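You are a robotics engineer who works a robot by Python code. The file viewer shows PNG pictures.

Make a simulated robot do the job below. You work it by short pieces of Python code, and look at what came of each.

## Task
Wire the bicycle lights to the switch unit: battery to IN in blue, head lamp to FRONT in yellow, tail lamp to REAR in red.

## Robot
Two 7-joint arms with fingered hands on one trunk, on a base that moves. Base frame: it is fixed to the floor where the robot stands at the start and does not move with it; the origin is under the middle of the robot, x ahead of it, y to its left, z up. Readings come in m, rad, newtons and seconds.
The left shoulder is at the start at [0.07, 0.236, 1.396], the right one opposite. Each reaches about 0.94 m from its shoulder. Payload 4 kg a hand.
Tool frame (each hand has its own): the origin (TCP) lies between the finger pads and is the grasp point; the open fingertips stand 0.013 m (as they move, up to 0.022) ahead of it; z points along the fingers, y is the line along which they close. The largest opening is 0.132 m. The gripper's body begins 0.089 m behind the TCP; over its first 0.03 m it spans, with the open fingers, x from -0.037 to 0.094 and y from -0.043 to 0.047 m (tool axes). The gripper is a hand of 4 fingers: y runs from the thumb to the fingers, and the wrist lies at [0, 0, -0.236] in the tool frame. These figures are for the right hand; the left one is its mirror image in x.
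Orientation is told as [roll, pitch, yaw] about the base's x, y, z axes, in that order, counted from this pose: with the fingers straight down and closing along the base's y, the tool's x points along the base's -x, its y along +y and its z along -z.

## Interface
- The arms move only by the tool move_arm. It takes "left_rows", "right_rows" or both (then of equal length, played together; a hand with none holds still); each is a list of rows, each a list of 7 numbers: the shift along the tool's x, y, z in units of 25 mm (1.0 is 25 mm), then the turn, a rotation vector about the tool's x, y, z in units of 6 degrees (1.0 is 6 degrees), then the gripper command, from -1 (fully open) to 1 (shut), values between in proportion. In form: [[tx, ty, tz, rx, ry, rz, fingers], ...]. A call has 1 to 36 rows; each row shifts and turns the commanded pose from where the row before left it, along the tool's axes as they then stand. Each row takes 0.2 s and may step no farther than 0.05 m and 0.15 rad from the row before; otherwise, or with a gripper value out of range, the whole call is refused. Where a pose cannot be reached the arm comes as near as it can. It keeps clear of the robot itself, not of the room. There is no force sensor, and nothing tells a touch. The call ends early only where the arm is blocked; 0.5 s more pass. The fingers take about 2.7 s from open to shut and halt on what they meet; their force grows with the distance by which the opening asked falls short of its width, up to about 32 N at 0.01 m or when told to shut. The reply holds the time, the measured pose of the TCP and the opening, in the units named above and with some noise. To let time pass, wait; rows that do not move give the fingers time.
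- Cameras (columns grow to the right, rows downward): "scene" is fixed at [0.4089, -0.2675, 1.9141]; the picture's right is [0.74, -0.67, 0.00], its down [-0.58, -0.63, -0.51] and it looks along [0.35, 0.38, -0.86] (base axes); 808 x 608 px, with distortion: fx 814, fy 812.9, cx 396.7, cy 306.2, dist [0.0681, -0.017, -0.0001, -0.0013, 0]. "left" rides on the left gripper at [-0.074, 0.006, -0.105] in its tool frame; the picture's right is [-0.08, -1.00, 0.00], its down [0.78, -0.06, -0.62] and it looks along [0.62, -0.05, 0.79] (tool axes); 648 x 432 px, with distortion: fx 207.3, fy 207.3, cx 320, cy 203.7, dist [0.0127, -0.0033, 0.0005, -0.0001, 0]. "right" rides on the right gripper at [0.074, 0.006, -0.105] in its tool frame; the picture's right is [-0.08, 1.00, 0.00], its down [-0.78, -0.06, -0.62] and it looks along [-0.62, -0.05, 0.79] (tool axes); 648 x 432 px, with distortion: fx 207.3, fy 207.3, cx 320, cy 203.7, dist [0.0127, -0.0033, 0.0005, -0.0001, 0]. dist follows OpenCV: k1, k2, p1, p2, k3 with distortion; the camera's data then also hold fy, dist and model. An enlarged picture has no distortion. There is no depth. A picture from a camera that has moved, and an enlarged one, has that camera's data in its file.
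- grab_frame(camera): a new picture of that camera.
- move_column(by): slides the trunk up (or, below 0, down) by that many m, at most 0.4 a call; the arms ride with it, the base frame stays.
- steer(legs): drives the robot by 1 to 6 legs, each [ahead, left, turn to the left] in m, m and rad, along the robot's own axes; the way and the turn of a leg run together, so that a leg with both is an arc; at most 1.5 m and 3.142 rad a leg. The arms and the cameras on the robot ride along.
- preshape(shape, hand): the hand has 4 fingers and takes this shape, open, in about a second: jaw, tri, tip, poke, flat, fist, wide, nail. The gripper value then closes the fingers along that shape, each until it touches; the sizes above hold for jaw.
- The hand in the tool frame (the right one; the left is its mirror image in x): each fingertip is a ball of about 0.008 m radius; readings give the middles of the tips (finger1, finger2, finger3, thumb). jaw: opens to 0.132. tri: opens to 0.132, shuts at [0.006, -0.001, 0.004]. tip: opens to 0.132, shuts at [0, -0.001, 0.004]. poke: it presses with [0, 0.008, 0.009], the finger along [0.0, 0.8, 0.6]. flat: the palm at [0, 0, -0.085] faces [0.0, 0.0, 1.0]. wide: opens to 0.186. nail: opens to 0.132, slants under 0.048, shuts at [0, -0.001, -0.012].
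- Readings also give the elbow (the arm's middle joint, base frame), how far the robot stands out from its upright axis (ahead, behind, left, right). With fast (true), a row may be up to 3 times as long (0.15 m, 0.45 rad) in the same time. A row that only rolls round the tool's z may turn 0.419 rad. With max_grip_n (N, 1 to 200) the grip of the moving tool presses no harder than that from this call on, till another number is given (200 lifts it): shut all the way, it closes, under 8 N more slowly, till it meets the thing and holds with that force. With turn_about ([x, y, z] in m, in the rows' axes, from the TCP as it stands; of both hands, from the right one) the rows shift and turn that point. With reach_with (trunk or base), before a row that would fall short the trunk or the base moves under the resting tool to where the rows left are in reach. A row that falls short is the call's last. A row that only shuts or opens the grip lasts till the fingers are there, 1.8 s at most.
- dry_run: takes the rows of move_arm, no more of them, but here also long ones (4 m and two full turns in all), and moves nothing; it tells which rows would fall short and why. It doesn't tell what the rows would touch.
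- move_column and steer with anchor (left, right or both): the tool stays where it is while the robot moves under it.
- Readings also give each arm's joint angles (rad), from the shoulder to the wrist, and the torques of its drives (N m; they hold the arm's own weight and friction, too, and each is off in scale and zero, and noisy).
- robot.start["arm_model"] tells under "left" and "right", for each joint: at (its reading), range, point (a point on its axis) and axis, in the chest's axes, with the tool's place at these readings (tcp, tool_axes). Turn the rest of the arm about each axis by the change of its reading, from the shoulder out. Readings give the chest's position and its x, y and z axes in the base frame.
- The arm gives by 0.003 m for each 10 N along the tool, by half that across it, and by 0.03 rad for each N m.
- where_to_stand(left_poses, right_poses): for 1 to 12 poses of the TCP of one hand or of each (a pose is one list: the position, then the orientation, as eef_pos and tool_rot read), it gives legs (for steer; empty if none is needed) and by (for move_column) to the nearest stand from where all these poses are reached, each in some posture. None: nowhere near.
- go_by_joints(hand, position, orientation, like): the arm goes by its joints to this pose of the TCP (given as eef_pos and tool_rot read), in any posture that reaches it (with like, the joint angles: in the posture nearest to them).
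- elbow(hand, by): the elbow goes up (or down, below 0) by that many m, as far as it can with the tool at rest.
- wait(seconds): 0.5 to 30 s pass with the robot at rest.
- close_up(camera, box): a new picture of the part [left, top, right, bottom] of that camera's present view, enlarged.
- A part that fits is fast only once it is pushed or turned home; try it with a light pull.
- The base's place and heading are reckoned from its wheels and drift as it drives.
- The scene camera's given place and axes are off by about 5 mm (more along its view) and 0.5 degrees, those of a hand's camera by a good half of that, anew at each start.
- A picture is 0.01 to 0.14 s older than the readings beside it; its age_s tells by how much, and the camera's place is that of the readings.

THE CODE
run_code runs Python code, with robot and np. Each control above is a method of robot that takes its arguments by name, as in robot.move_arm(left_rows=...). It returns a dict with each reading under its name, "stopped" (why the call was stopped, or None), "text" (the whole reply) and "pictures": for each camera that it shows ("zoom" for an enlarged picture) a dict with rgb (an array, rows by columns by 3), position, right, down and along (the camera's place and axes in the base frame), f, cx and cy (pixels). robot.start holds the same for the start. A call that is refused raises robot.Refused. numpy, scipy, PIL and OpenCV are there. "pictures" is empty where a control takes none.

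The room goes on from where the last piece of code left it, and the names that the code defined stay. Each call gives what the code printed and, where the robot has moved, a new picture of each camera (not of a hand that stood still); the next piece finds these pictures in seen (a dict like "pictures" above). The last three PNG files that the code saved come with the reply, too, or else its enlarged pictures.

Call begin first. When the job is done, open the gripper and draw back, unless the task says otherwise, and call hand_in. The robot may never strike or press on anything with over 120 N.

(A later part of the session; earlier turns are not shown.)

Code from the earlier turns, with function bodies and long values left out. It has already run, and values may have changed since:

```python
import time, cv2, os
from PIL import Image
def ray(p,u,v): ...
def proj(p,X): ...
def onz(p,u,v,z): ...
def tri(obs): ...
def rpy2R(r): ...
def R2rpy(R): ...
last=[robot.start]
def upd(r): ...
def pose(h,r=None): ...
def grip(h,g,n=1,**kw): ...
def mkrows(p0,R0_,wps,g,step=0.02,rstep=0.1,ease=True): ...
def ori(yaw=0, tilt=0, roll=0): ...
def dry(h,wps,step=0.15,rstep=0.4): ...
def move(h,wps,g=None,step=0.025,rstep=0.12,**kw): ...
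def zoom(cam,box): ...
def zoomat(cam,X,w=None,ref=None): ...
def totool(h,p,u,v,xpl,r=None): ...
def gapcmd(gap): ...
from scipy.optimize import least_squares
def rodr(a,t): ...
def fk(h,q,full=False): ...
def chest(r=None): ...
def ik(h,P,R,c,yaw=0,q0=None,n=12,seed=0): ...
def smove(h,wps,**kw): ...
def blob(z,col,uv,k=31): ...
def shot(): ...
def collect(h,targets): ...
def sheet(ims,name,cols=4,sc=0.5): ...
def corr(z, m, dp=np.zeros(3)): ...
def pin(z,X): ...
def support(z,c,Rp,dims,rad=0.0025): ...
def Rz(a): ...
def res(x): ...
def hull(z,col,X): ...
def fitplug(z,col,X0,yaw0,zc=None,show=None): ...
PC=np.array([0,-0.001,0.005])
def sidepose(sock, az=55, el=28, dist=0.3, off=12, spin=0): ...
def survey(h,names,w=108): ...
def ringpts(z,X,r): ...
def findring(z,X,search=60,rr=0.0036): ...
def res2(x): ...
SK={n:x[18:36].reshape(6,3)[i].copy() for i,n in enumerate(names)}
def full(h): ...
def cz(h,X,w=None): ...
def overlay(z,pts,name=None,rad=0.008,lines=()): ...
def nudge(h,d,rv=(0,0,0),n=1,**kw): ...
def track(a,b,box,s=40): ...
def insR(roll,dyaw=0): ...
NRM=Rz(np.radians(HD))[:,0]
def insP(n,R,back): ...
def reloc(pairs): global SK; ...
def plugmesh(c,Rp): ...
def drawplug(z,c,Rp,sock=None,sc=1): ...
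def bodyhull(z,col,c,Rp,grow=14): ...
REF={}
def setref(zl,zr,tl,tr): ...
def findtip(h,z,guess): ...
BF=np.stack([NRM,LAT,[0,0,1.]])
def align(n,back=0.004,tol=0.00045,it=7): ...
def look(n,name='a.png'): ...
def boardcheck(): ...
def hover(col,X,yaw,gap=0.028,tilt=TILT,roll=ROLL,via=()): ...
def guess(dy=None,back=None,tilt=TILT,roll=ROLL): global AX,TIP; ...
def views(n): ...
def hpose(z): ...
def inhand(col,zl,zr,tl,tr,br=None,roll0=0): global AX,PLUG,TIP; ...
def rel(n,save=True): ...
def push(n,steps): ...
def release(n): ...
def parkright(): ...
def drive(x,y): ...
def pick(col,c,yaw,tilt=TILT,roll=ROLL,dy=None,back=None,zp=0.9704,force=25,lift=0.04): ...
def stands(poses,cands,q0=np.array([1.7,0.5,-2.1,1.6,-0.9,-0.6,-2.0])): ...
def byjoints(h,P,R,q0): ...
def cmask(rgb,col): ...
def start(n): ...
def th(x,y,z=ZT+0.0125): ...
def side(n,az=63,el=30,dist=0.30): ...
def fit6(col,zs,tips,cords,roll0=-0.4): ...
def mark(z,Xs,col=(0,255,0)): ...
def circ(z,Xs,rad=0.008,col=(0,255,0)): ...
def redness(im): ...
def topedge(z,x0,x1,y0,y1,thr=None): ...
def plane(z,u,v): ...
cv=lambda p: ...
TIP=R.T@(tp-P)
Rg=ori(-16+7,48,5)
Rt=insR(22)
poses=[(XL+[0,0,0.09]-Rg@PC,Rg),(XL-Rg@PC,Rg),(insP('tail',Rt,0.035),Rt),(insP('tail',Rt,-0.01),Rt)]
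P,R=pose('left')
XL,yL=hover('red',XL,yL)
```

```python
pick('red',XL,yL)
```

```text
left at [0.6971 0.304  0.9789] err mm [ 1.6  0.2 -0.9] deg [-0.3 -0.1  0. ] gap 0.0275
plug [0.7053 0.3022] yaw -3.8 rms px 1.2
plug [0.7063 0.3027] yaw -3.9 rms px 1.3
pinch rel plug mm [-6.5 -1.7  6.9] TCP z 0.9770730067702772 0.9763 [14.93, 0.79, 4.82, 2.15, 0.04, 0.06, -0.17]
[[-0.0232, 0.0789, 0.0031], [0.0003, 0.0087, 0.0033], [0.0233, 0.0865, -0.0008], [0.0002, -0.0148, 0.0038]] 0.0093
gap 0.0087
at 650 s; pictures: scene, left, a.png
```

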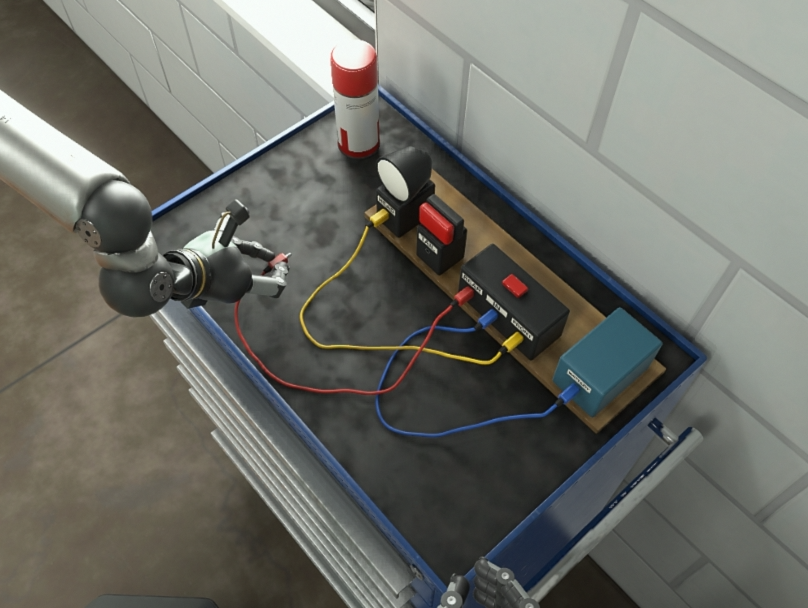

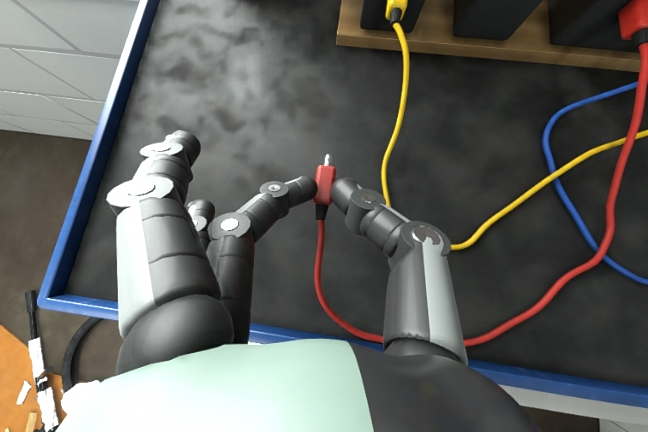

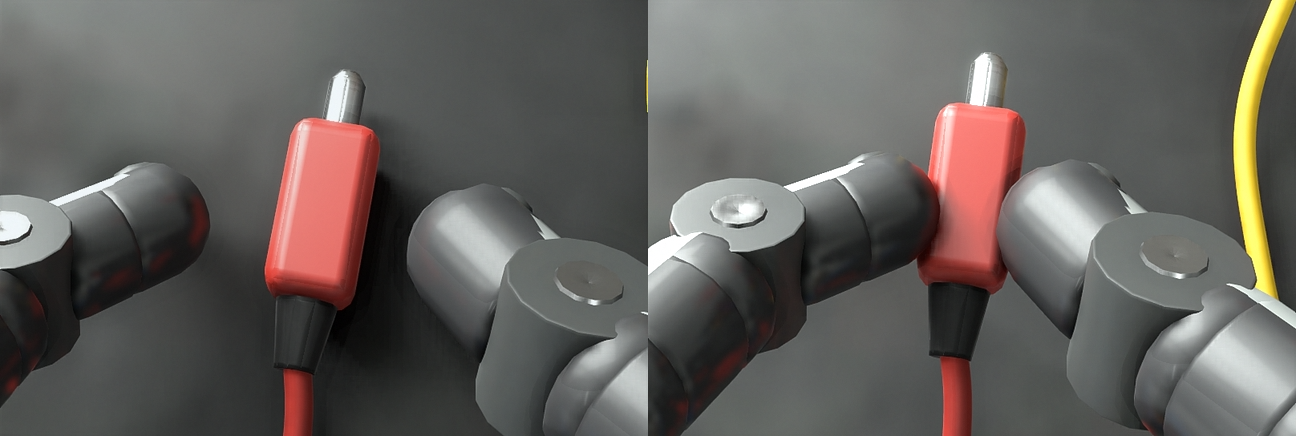

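```python
ims=[]
r=nudge('left',[0,0,-0.022],n=4)
def inhandzoom(): 
    z=robot.close_up(camera='left',box=[254,140,394,233])['pictures']['zoom'];return z['rgb']
for i in range(4):
    ims.append(inhandzoom());print(last[0]['left_finger_gap'],last[0]['left_fingertips'][1],last[0]['left_fingertips'][3],last[0]['clock'])
    if i<3: nudge('left',[0,0,0.003],n=5);nudge('left',[0,0,-0.003],n=5)
sheet(ims,'a.png',cols=2,sc=1)
```

```text
0.0087 [0.0001, 0.0087, 0.0052] [0.0002, -0.0161, 0.0034] 650.7
0.0087 [0.0001, 0.0087, 0.0052] [0.0002, -0.0161, 0.0034] 653.0
0.0087 [0.0001, 0.0087, 0.0052] [0.0002, -0.0161, 0.0034] 655.3
0.0087 [0.0001, 0.0087, 0.0052] [0.0002, -0.0161, 0.0034] 657.8
at 658 s; pictures: scene, left, a.png
```

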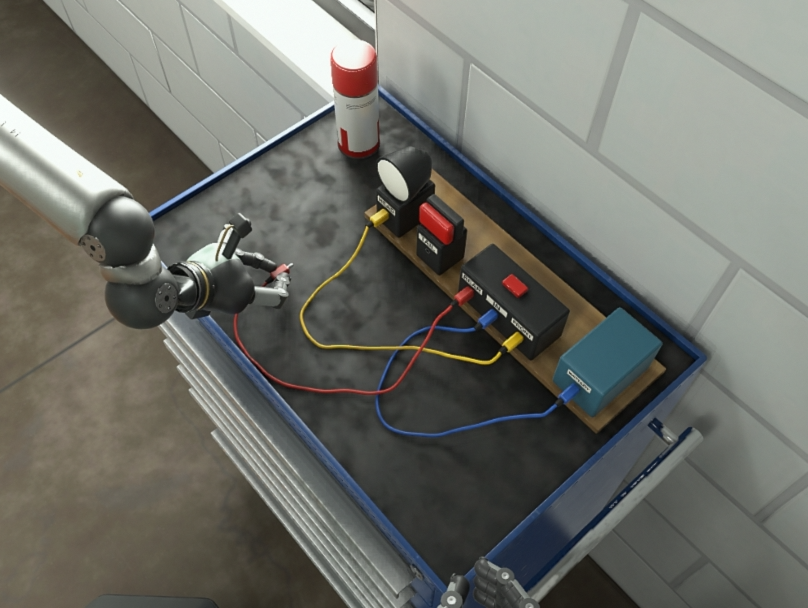

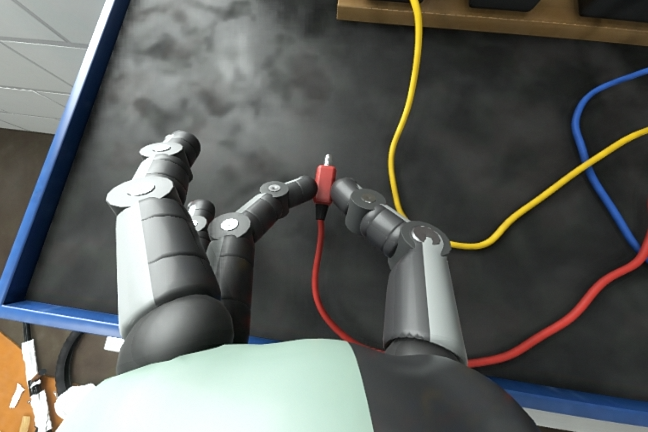

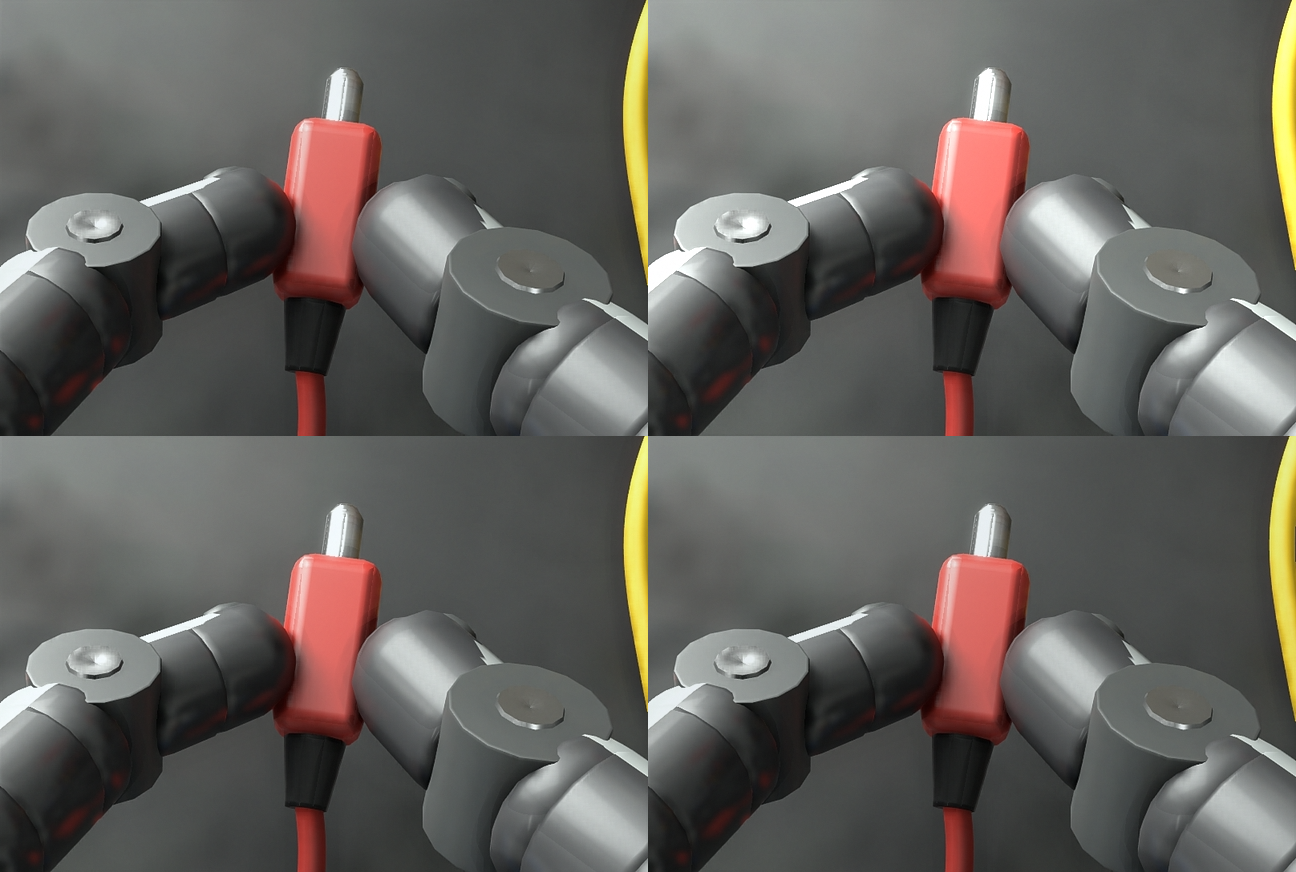

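```python
n='tail';guess(dy=7,back=0.0062);TIP=TIP+ori(7,48,5).T@np.array([0,0,-0.0015])
Ri=insR(20);P,R=pose('left')
r=smove('left',[(P+[0,0,0.035],R),(insP(n,Ri,0.075)+[0,0,0.012],Ri),(insP(n,Ri,0.05),Ri)],step=0.02)
print(r['left_joint angles'],r['left_finger_gap'])
r=side(n)
Image.fromarray(inhandzoom()).save('a.png')
```

```text
left at [0.781  0.1775 1.018 ] err mm [ 0.3 -0.6 -0.6] deg [-0.   0.1 -0.3] gap 0.0088
[1.304, 0.021, -1.789, 1.213, -1.274, -1.093, -2.0] 0.0088
right at [0.7727 0.0142 1.0526] err mm [0.5 1.8 1.1] deg [-0.   0.2  0. ] gap 0.0047
at 665 s; pictures: scene, right, left, a.png
```

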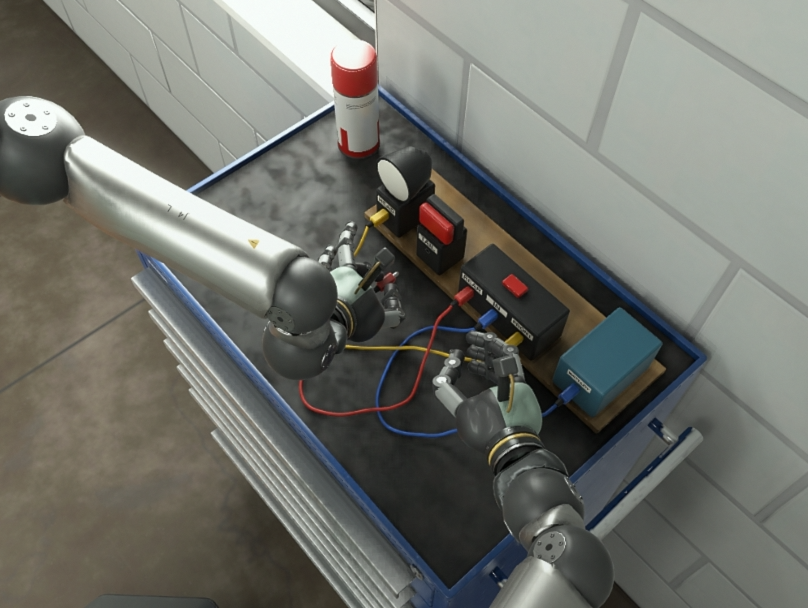

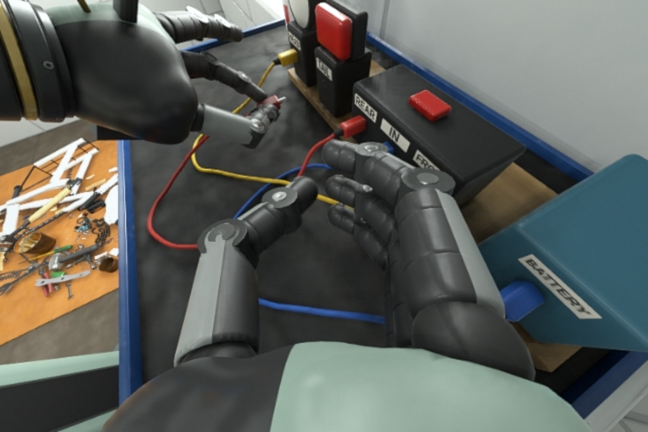

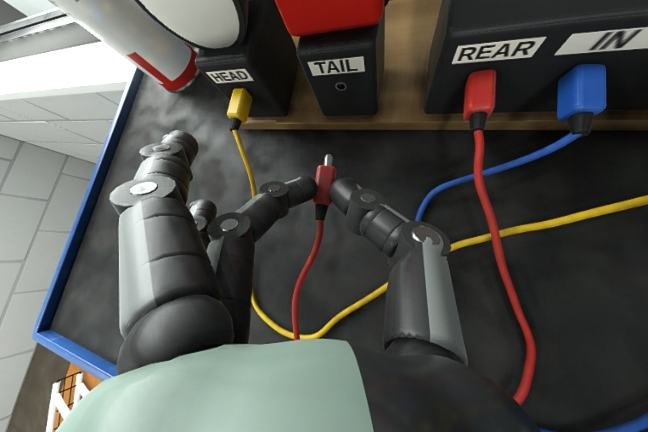

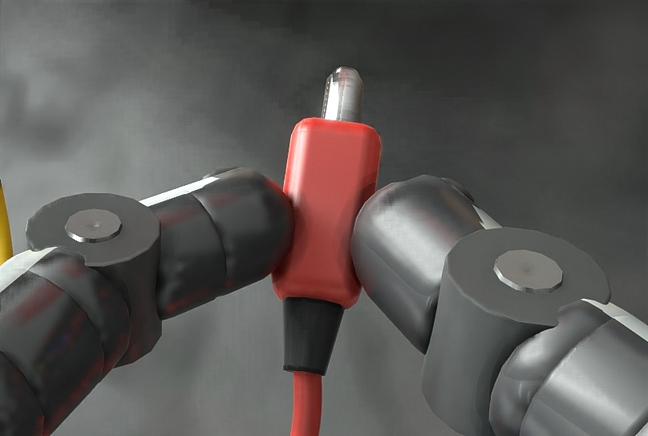

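```python
reloc([('left',n),('right',n)])
P,R=pose('left');Pf=insP(n,Ri,-0.010)
ftf=[Pf+Ri@np.array(f) for f in last[0]['left_fingertips']];print(np.round(ftf,4))
X=np.array([0.85,0.255,1.05])
za=cz('left',X,w=220);zb=cz('right',X,w=130);zc=cz('scene',X,w=135)
sheet([circ(z,ftf,0.009) for z in (za,zb,zc)],'a.png',cols=2,sc=1)
```

```text
left tail 79 [-22.5  -3.5]
right tail 37 [-4.8 -7.5]
shift mm [0.5879 2.8803 0.025 ] res [-0.   0.2  0.1 -0.1  0.1]
[[0.8511 0.2496 1.0596]
 [0.8441 0.1899 1.0183]
 [0.8193 0.2587 1.0264]
 [0.8454 0.1662 1.011 ]]
at 665 s; pictures: a.png
```

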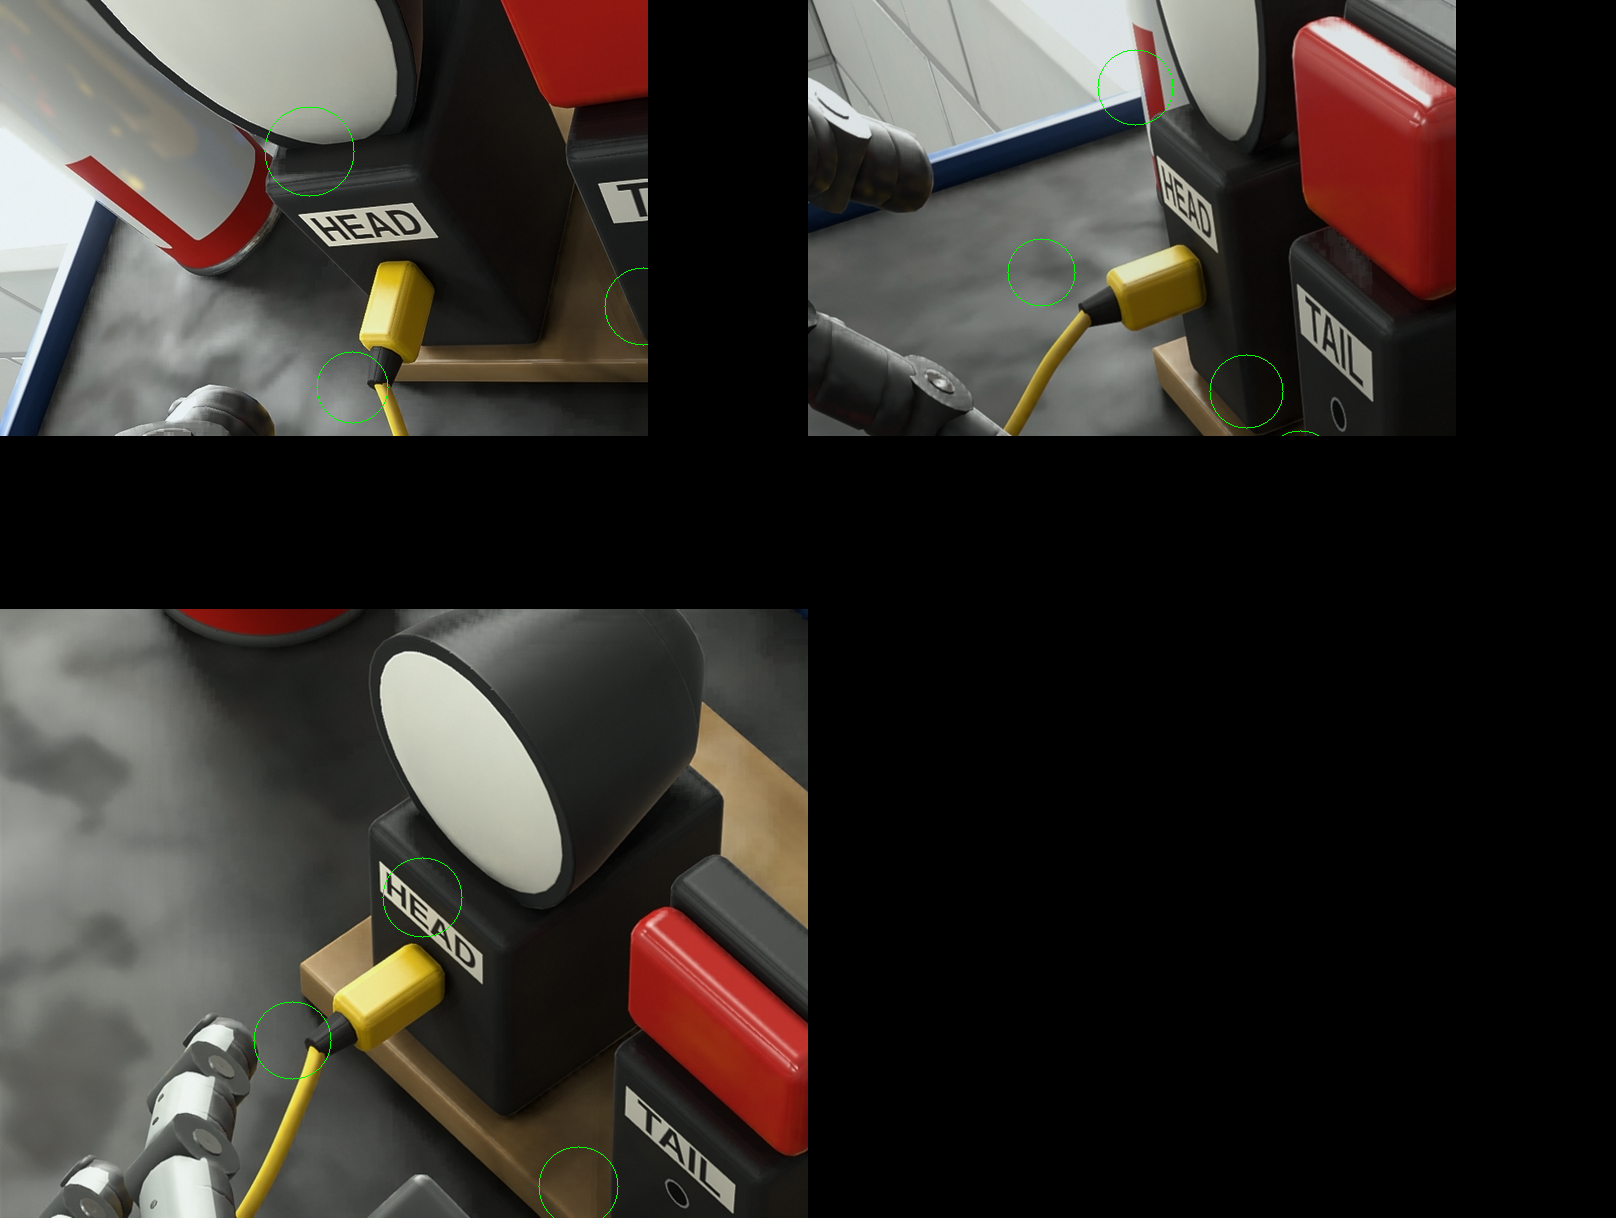

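```python
r=smove('left',[(insP(n,Ri,0.02),Ri)],step=0.008)
zl,zr=views(n)
```

```text
left at [0.811  0.1798 1.0209] err mm [-0.3 -0.8  2.3] deg [-0.2 -0.3  0.1] gap 0.0088
guess px [[349.8654  76.1779]] [[323.718  216.9197]]
at 666 s; pictures: scene, left, a.png, b.png
```

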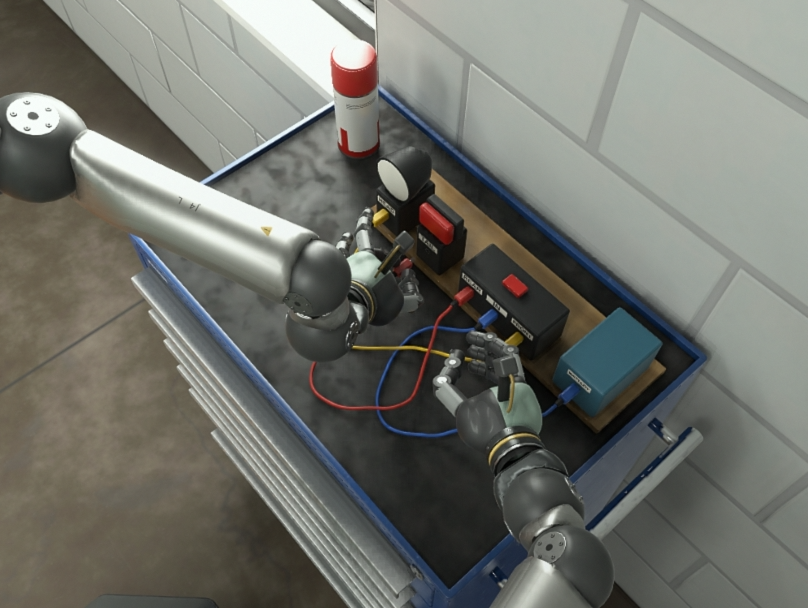

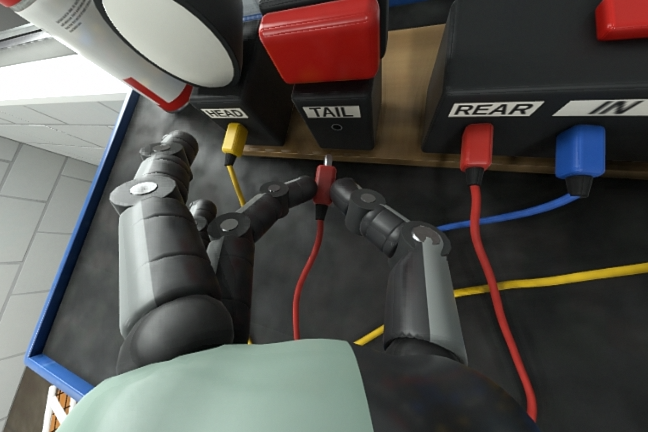

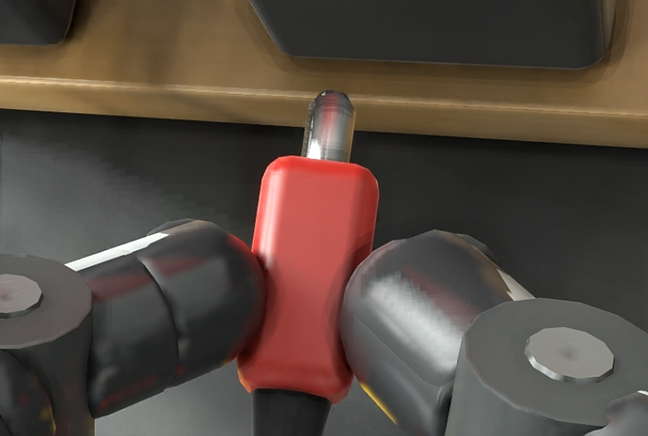

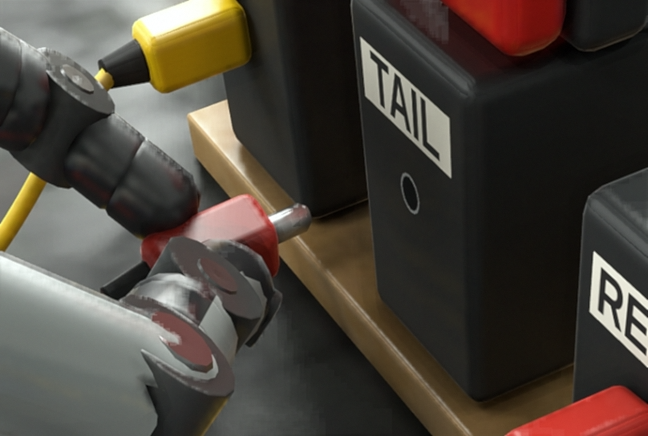

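```python
inhand('red',zl,zr,(333,97),(310,214),(274,229),roll0=0)
nl=plane(zl,(333,97),(288,436));nr=plane(zr,(310,214),(110,302));a=np.cross(nr,nl);a/=np.linalg.norm(a)*np.sign(a[0]);print('yaw',np.degrees(np.arctan2(a[1],a[0])),'pitch',np.degrees(np.arcsin(a[2])))
```

```text
tri err [0.0003, 0.0003] TIP [-0.0138 -0.0035  0.0303] centre [ 0.0003 -0.0017  0.0126] yaw 2.8 pitch up -2.9 turn [-1.2  3.9  2.6] rms 0.99
yaw 2.120338474175739 pitch 0.7300319939687774
at 666 s; pictures: b.png
```

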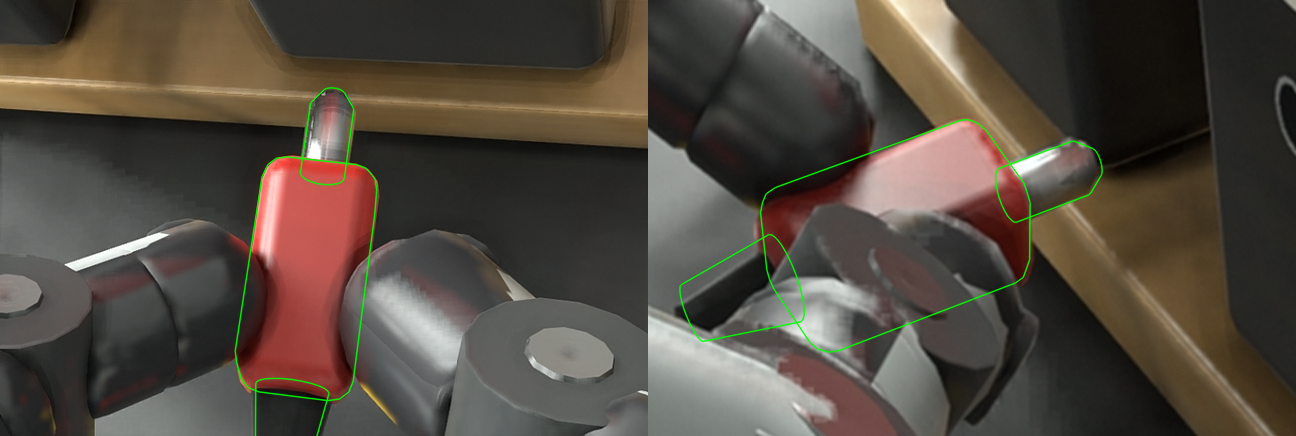

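```python
P,R=hpose(zl);a=Rz(np.radians(2.4))@np.array([np.cos(0.006),0,np.sin(0.006)]);AX=R.T@a
tp,_=tri([(zl,333,97),(zr,310,214)]);TIP=R.T@(tp-P);print(TIP)
Ri=insR(20);r=smove('left',[(insP(n,Ri,0.016),Ri)],step=0.008)
Pf=insP(n,Ri,-0.010);print(np.round([Pf+Ri@np.array(f) for f in last[0]['left_fingertips']],4))
zl,zr=views(n)
```

```text
[-0.0145 -0.0034  0.0284]
left at [0.8172 0.1834 1.0177] err mm [-0.3  2.3  0.2] deg [ 0.2 -0.1  0.2] gap 0.0088
[[0.8571 0.2495 1.0585]
 [0.8468 0.1903 1.0172]
 [0.8257 0.2603 1.0254]
 [0.8468 0.1666 1.0098]]
guess px [[342.6996  74.8256]] [[323.7799 217.0525]]
at 667 s; pictures: scene, left, a.png, b.png
```

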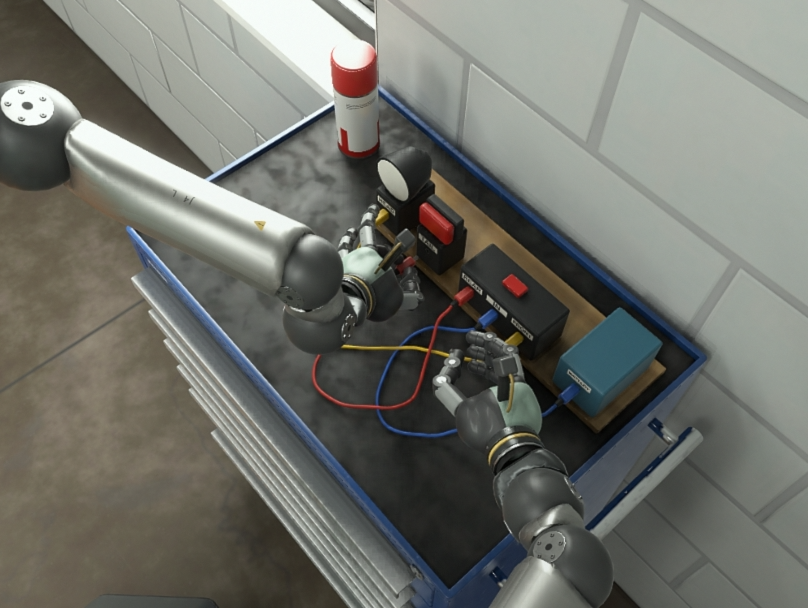

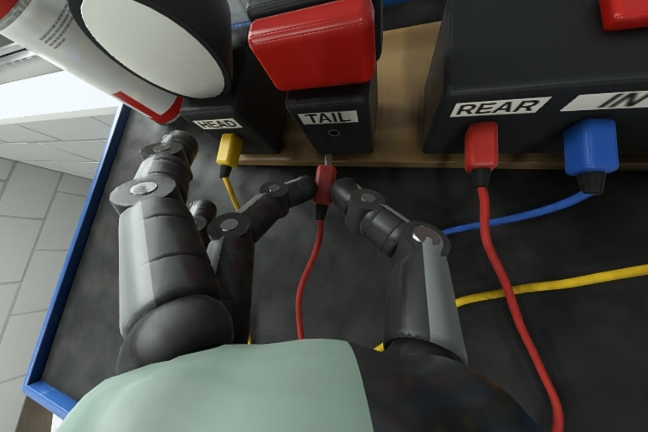

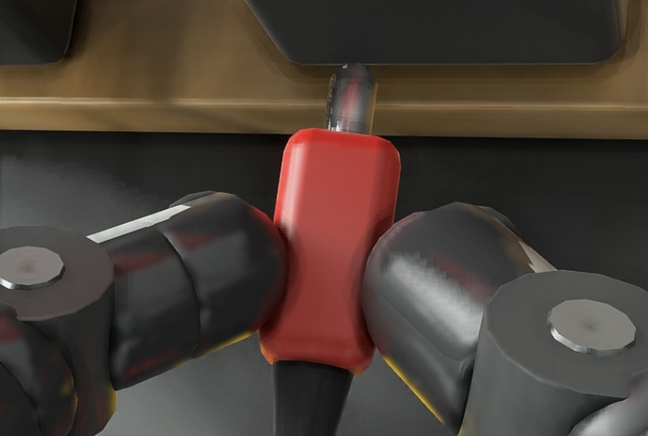

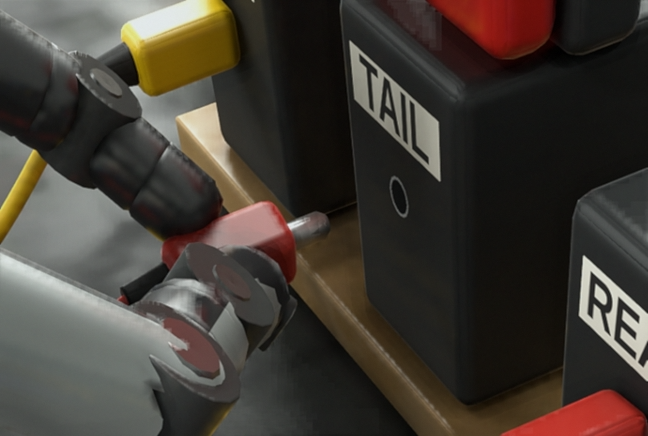

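```python
def whitehull(z,seed):
    im=z['rgb'].astype(int);m=((im.min(2)>120)&(im.max(2)-im.min(2)<45)).astype(np.uint8)
    nlab,lab=cv2.connectedComponents(m);m=(lab==lab[seed[1],seed[0]]).astype(np.uint8)
    c=max(cv2.findContours(m,cv2.RETR_EXTERNAL,cv2.CHAIN_APPROX_NONE)[0],key=len)[:,0,:]
    return c[(c[:,1]>2)&(c[:,0]>2)][::6]
obs=[(zc,whitehull(zc,(470,170))),(za,whitehull(za,(300,60))),(zb,whitehull(zb,(420,60)))]
def f(q):
    o=[]
    for z,c in obs:
        d=z['along']+np.outer((c[:,0]-z['cx'])/z['f'],z['right'])+np.outer((c[:,1]-z['cy'])/z['f'],z['down']);p=np.array(z['position'])
        s=((q[:3]-p)@NRM)/(d@NRM);X=p+d*s[:,None];o.append(np.linalg.norm(X-q[:3],axis=1)-q[3])
    return np.concatenate(o)*1000
s=least_squares(f,[0.87,0.265,1.08,0.03],loss='soft_l1');print(s.x,np.std(s.fun),SK['head'],SK['tail'])
```

```text
[0.8764 0.2637 1.0717 0.0304] 1.3760399297893051 [0.8656 0.2669 1.0095] [0.8645 0.182  1.0095]
at 667 s; pictures: none, as the robot has not moved
```

```python
P,R=hpose(zl)
tp,e=tri([(zl,355,69),(zr,329,221)]);print(e,R.T@(tp-P));TIP=R.T@(tp-P)
nl=plane(zl,(355,69),(306,436));nr=plane(zr,(329,221),(128,303));a=np.cross(nr,nl);a/=np.linalg.norm(a)*np.sign(a[0]);print('yaw',np.degrees(np.arctan2(a[1],a[0])),'pitch',np.degrees(np.arcsin(a[2])))
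REF['col']='red';setref(zl,zr,np.array([355.,69]),np.array([329.,221]))
start(n)
```

```text
[0.0002, 0.0002] [-0.014  -0.0034  0.0285]
yaw -1.2445247413629081 pitch 1.2379806326662204
tip-socket mm (in,left,up) [-15.82   1.86  -0.72] by readings [-15.6   1.2  -0.2] res px 1.5 [(1.0, 62), array([ 0. , -1.4]), (0.99, 31)]
tip-socket mm (in,left,up) [-5.59  0.35 -0.93] by readings [-6.1 -1.5 -0.1] res px 2.5 [(1.0, 63), array([ 0.1, -1.4]), (0.96, 33)]
tip-socket mm (in,left,up) [-3.39 -0.06  0.07] by readings [-3.5 -1.4 -0.2] res px 2.3 [(1.0, 59), array([ 0.2, -1.3]), (0.94, 32)]
[22.94, -2.1, 5.58, 1.32, 0.36, -0.9, -0.1]
tip by readings [ 2.7 -2.4  1.7] torq [24.34, -1.57, 5.97, 0.13, 0.71, -1.07, -0.12] idle [-0.0233, 0.0777, 0.0036]
at 670 s; pictures: scene, left, a.png, b.png
```

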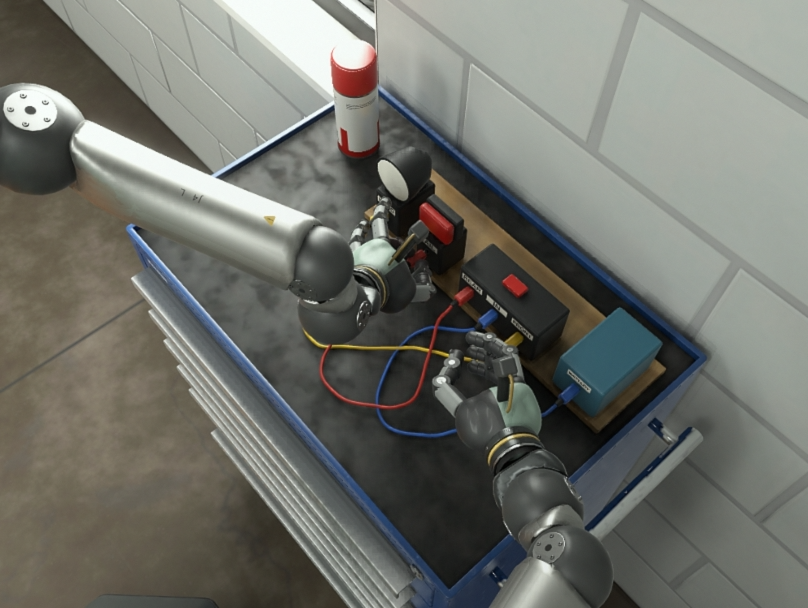

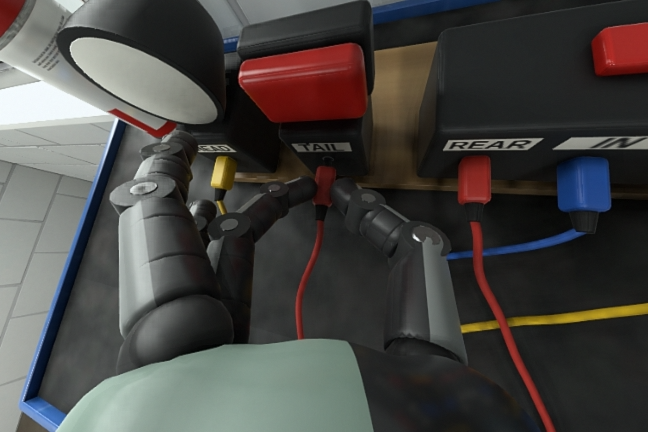

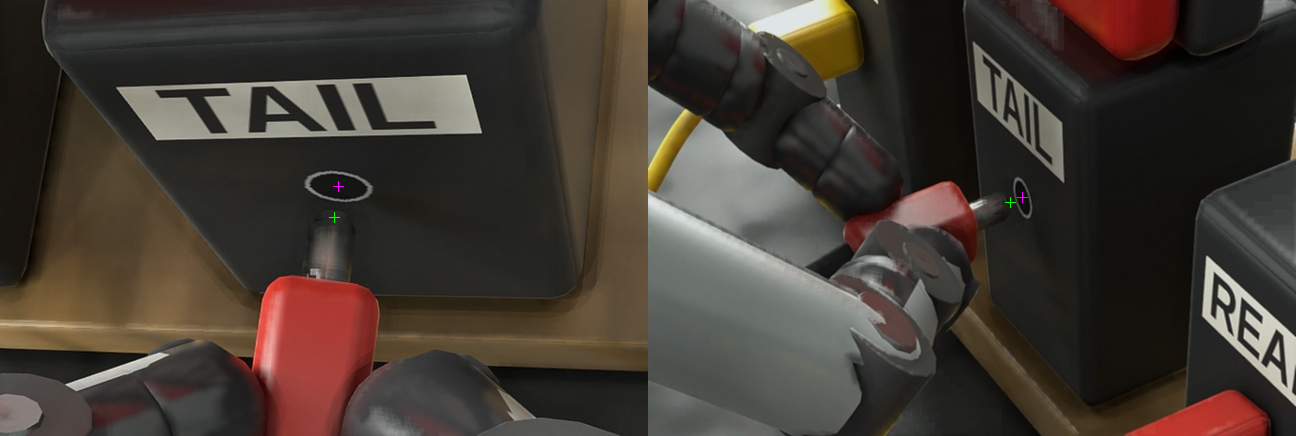

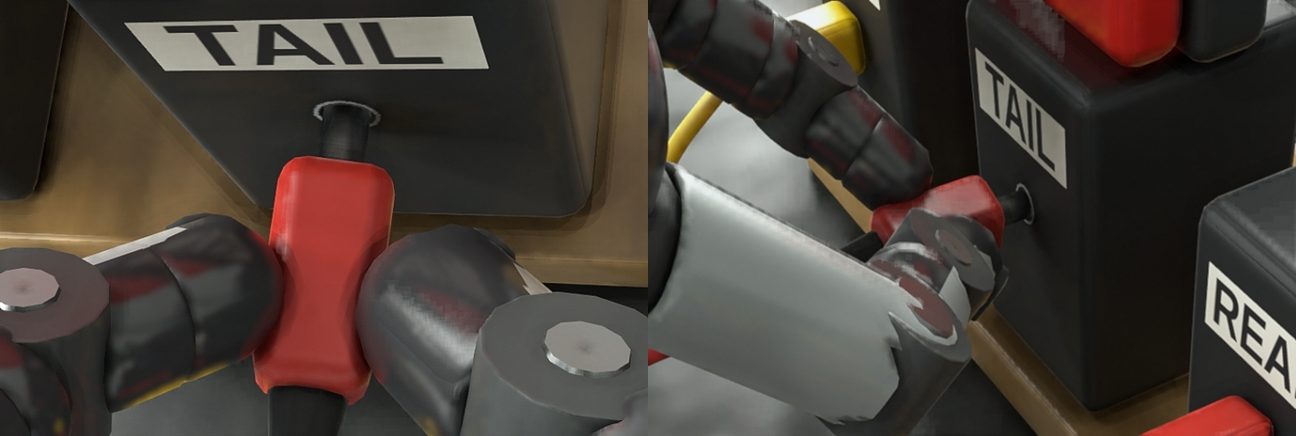

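```python
push(n,[0.005,0.004,0.003,0.003])
```

```text
tip by readings [ 4.6 -1.8  2. ] torq [26.08, -0.39, 5.48, -1.1, 1.2, -1.41, -0.21] idle [-0.0233, 0.0777, 0.0036]
tip by readings [ 7.2 -1.   1.6] torq [25.98, -1.09, 5.51, -1.7, 1.74, -1.55, -0.24] idle [-0.0233, 0.0777, 0.0036]
tip by readings [10.8 -3.2  1.3] torq [27.08, -0.49, 5.61, -0.82, 1.55, -1.62, -0.08] idle [-0.0233, 0.0777, 0.0036]
tip by readings [11.3 -3.5  1.3] torq [28.52, -1.09, 5.92, -2.72, 2.52, -1.98, -0.16] idle [-0.0233, 0.0777, 0.0036]
at 673 s; pictures: scene, left, a.png
```

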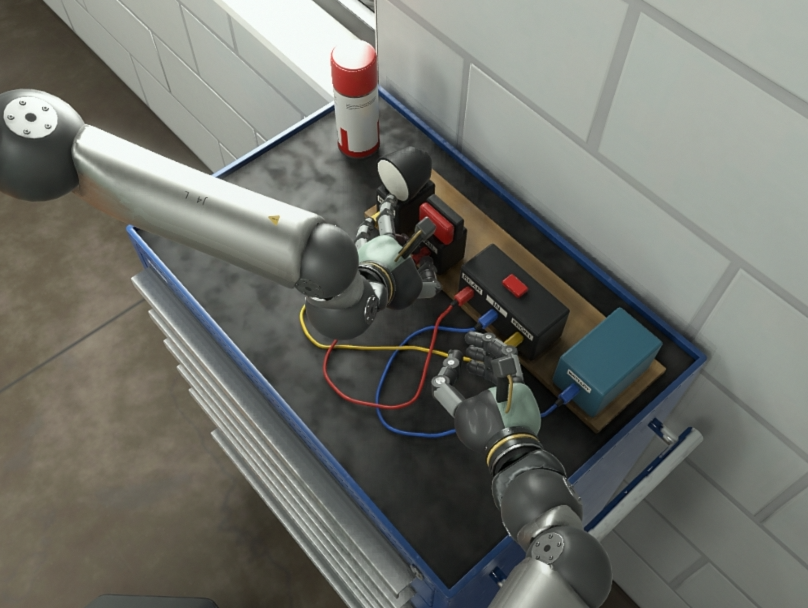

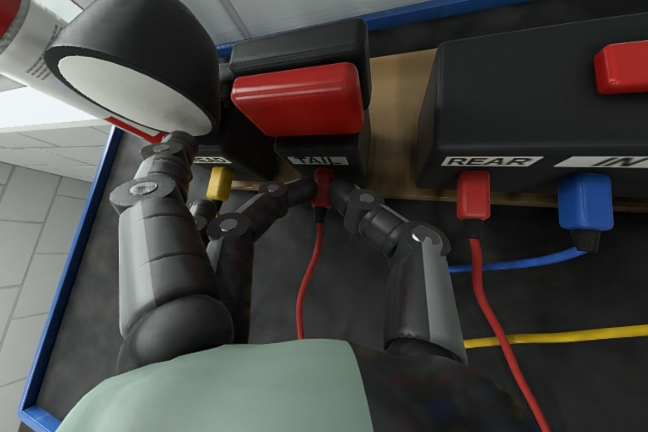

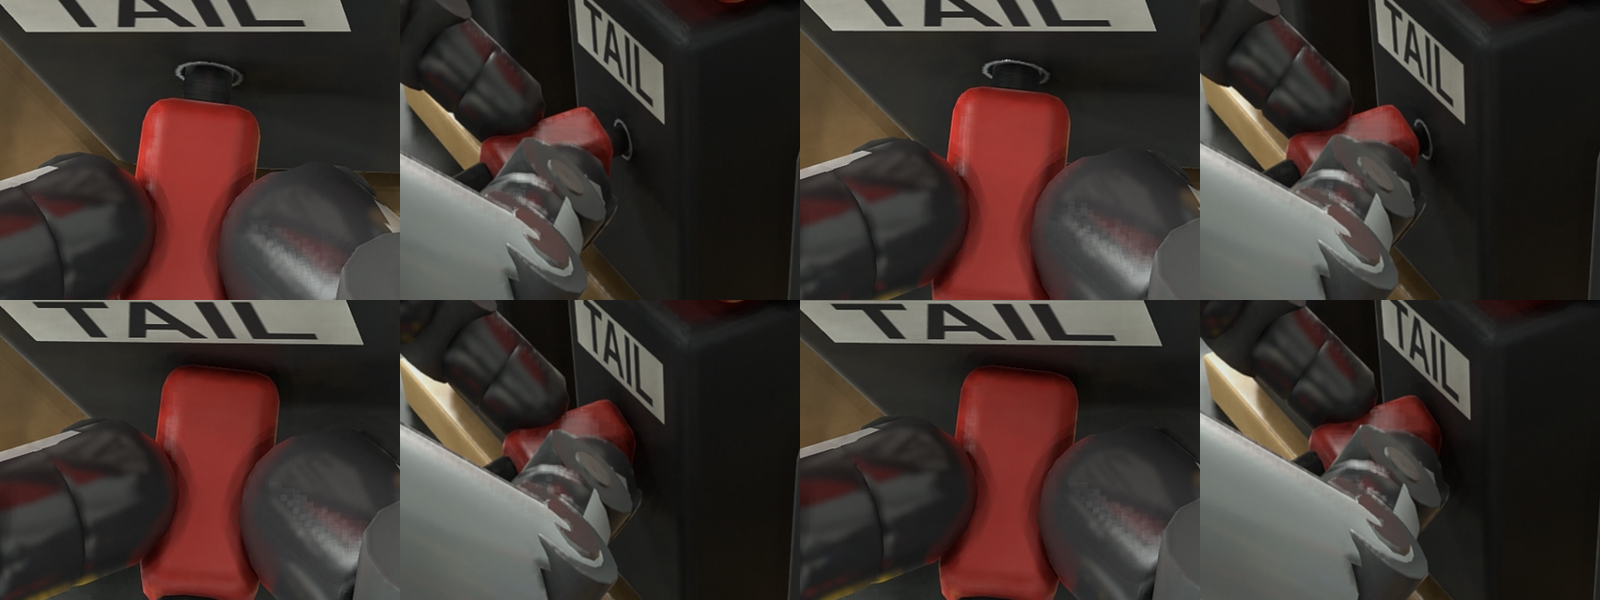

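```python
push(n,[0.002,-0.0118,0.009,-0.0055])
```

```text
tip by readings [12.  -2.7  1.2] torq [29.73, -0.82, 5.94, -2.99, 3.11, -2.26, -0.09] idle [-0.0233, 0.0777, 0.0036]
tip by readings [ 9.4 -1.2  1.8] torq [23.45, -0.31, 4.92, 0.85, -0.2, -0.9, -0.06] idle [-0.023, 0.0761, 0.0052]
tip by readings [11.  -0.7  1.8] torq [27.87, 0.09, 5.87, -2.66, 1.97, -2.0, -0.18] idle [-0.0228, 0.0769, 0.0045]
tip by readings [11.2 -2.5  1.6] torq [26.36, -0.21, 6.27, -0.22, 0.76, -1.6, -0.09] idle [-0.0228, 0.0769, 0.0045]
at 678 s; pictures: scene, a.png
```

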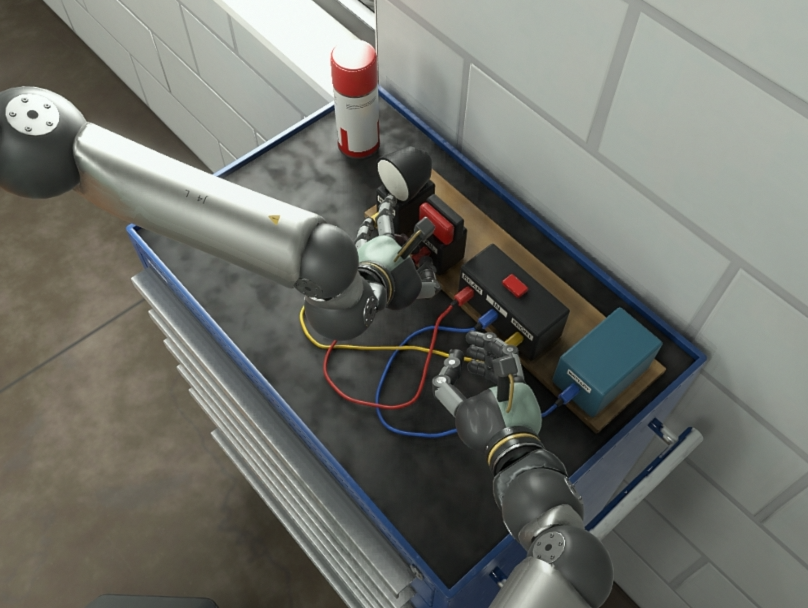

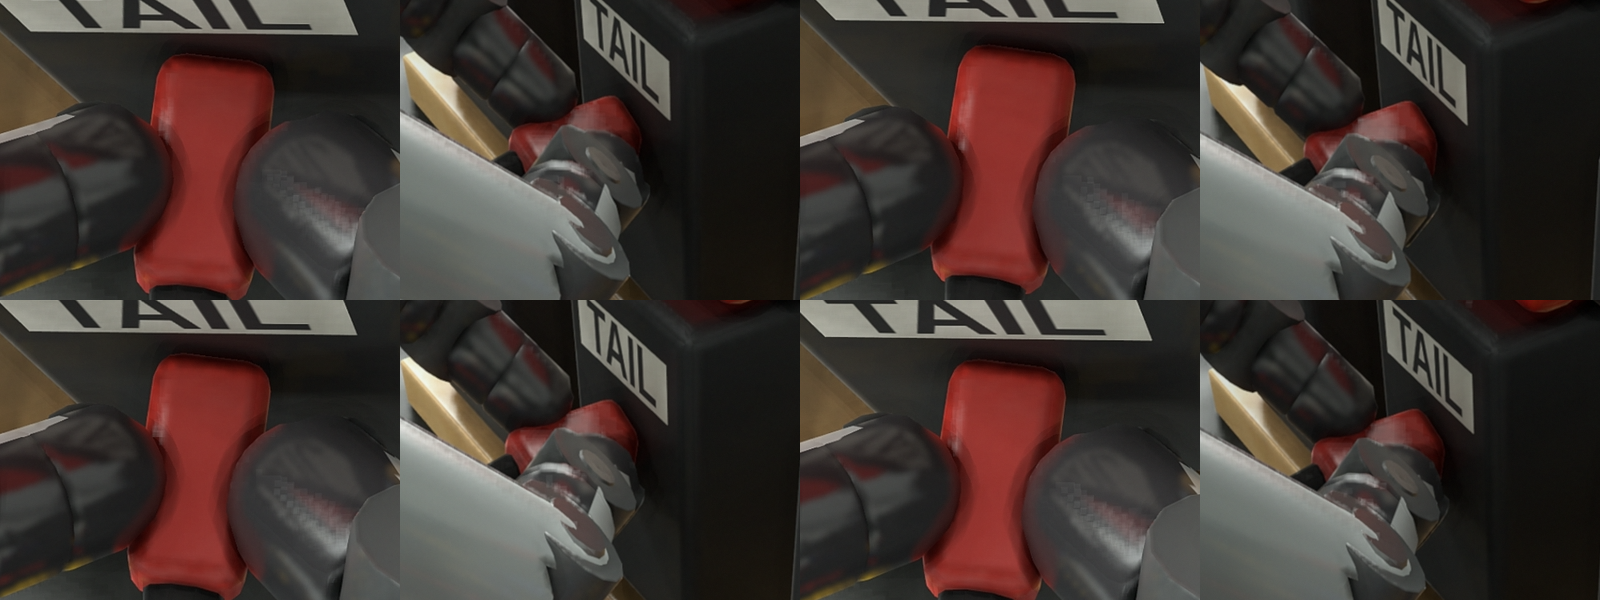

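```python
r=grip('left',gapcmd(0.024),n=4);print(r['left_finger_gap'])
nudge('left',BF.T@np.array([-0.008,-0.004,0.012]),n=3)
nudge('left',BF.T@np.array([-0.018,-0.008,0.028]),n=3)
look(n,'b.png');
```

```text
0.0256
tip by readings [-13.5 -13.5  41.7] torq [22.27, -2.52, 6.05, 1.6, 0.16, -0.92, -0.07] idle [-0.0229, 0.1004, -0.0106]
at 683 s; pictures: scene, left, b.png
```

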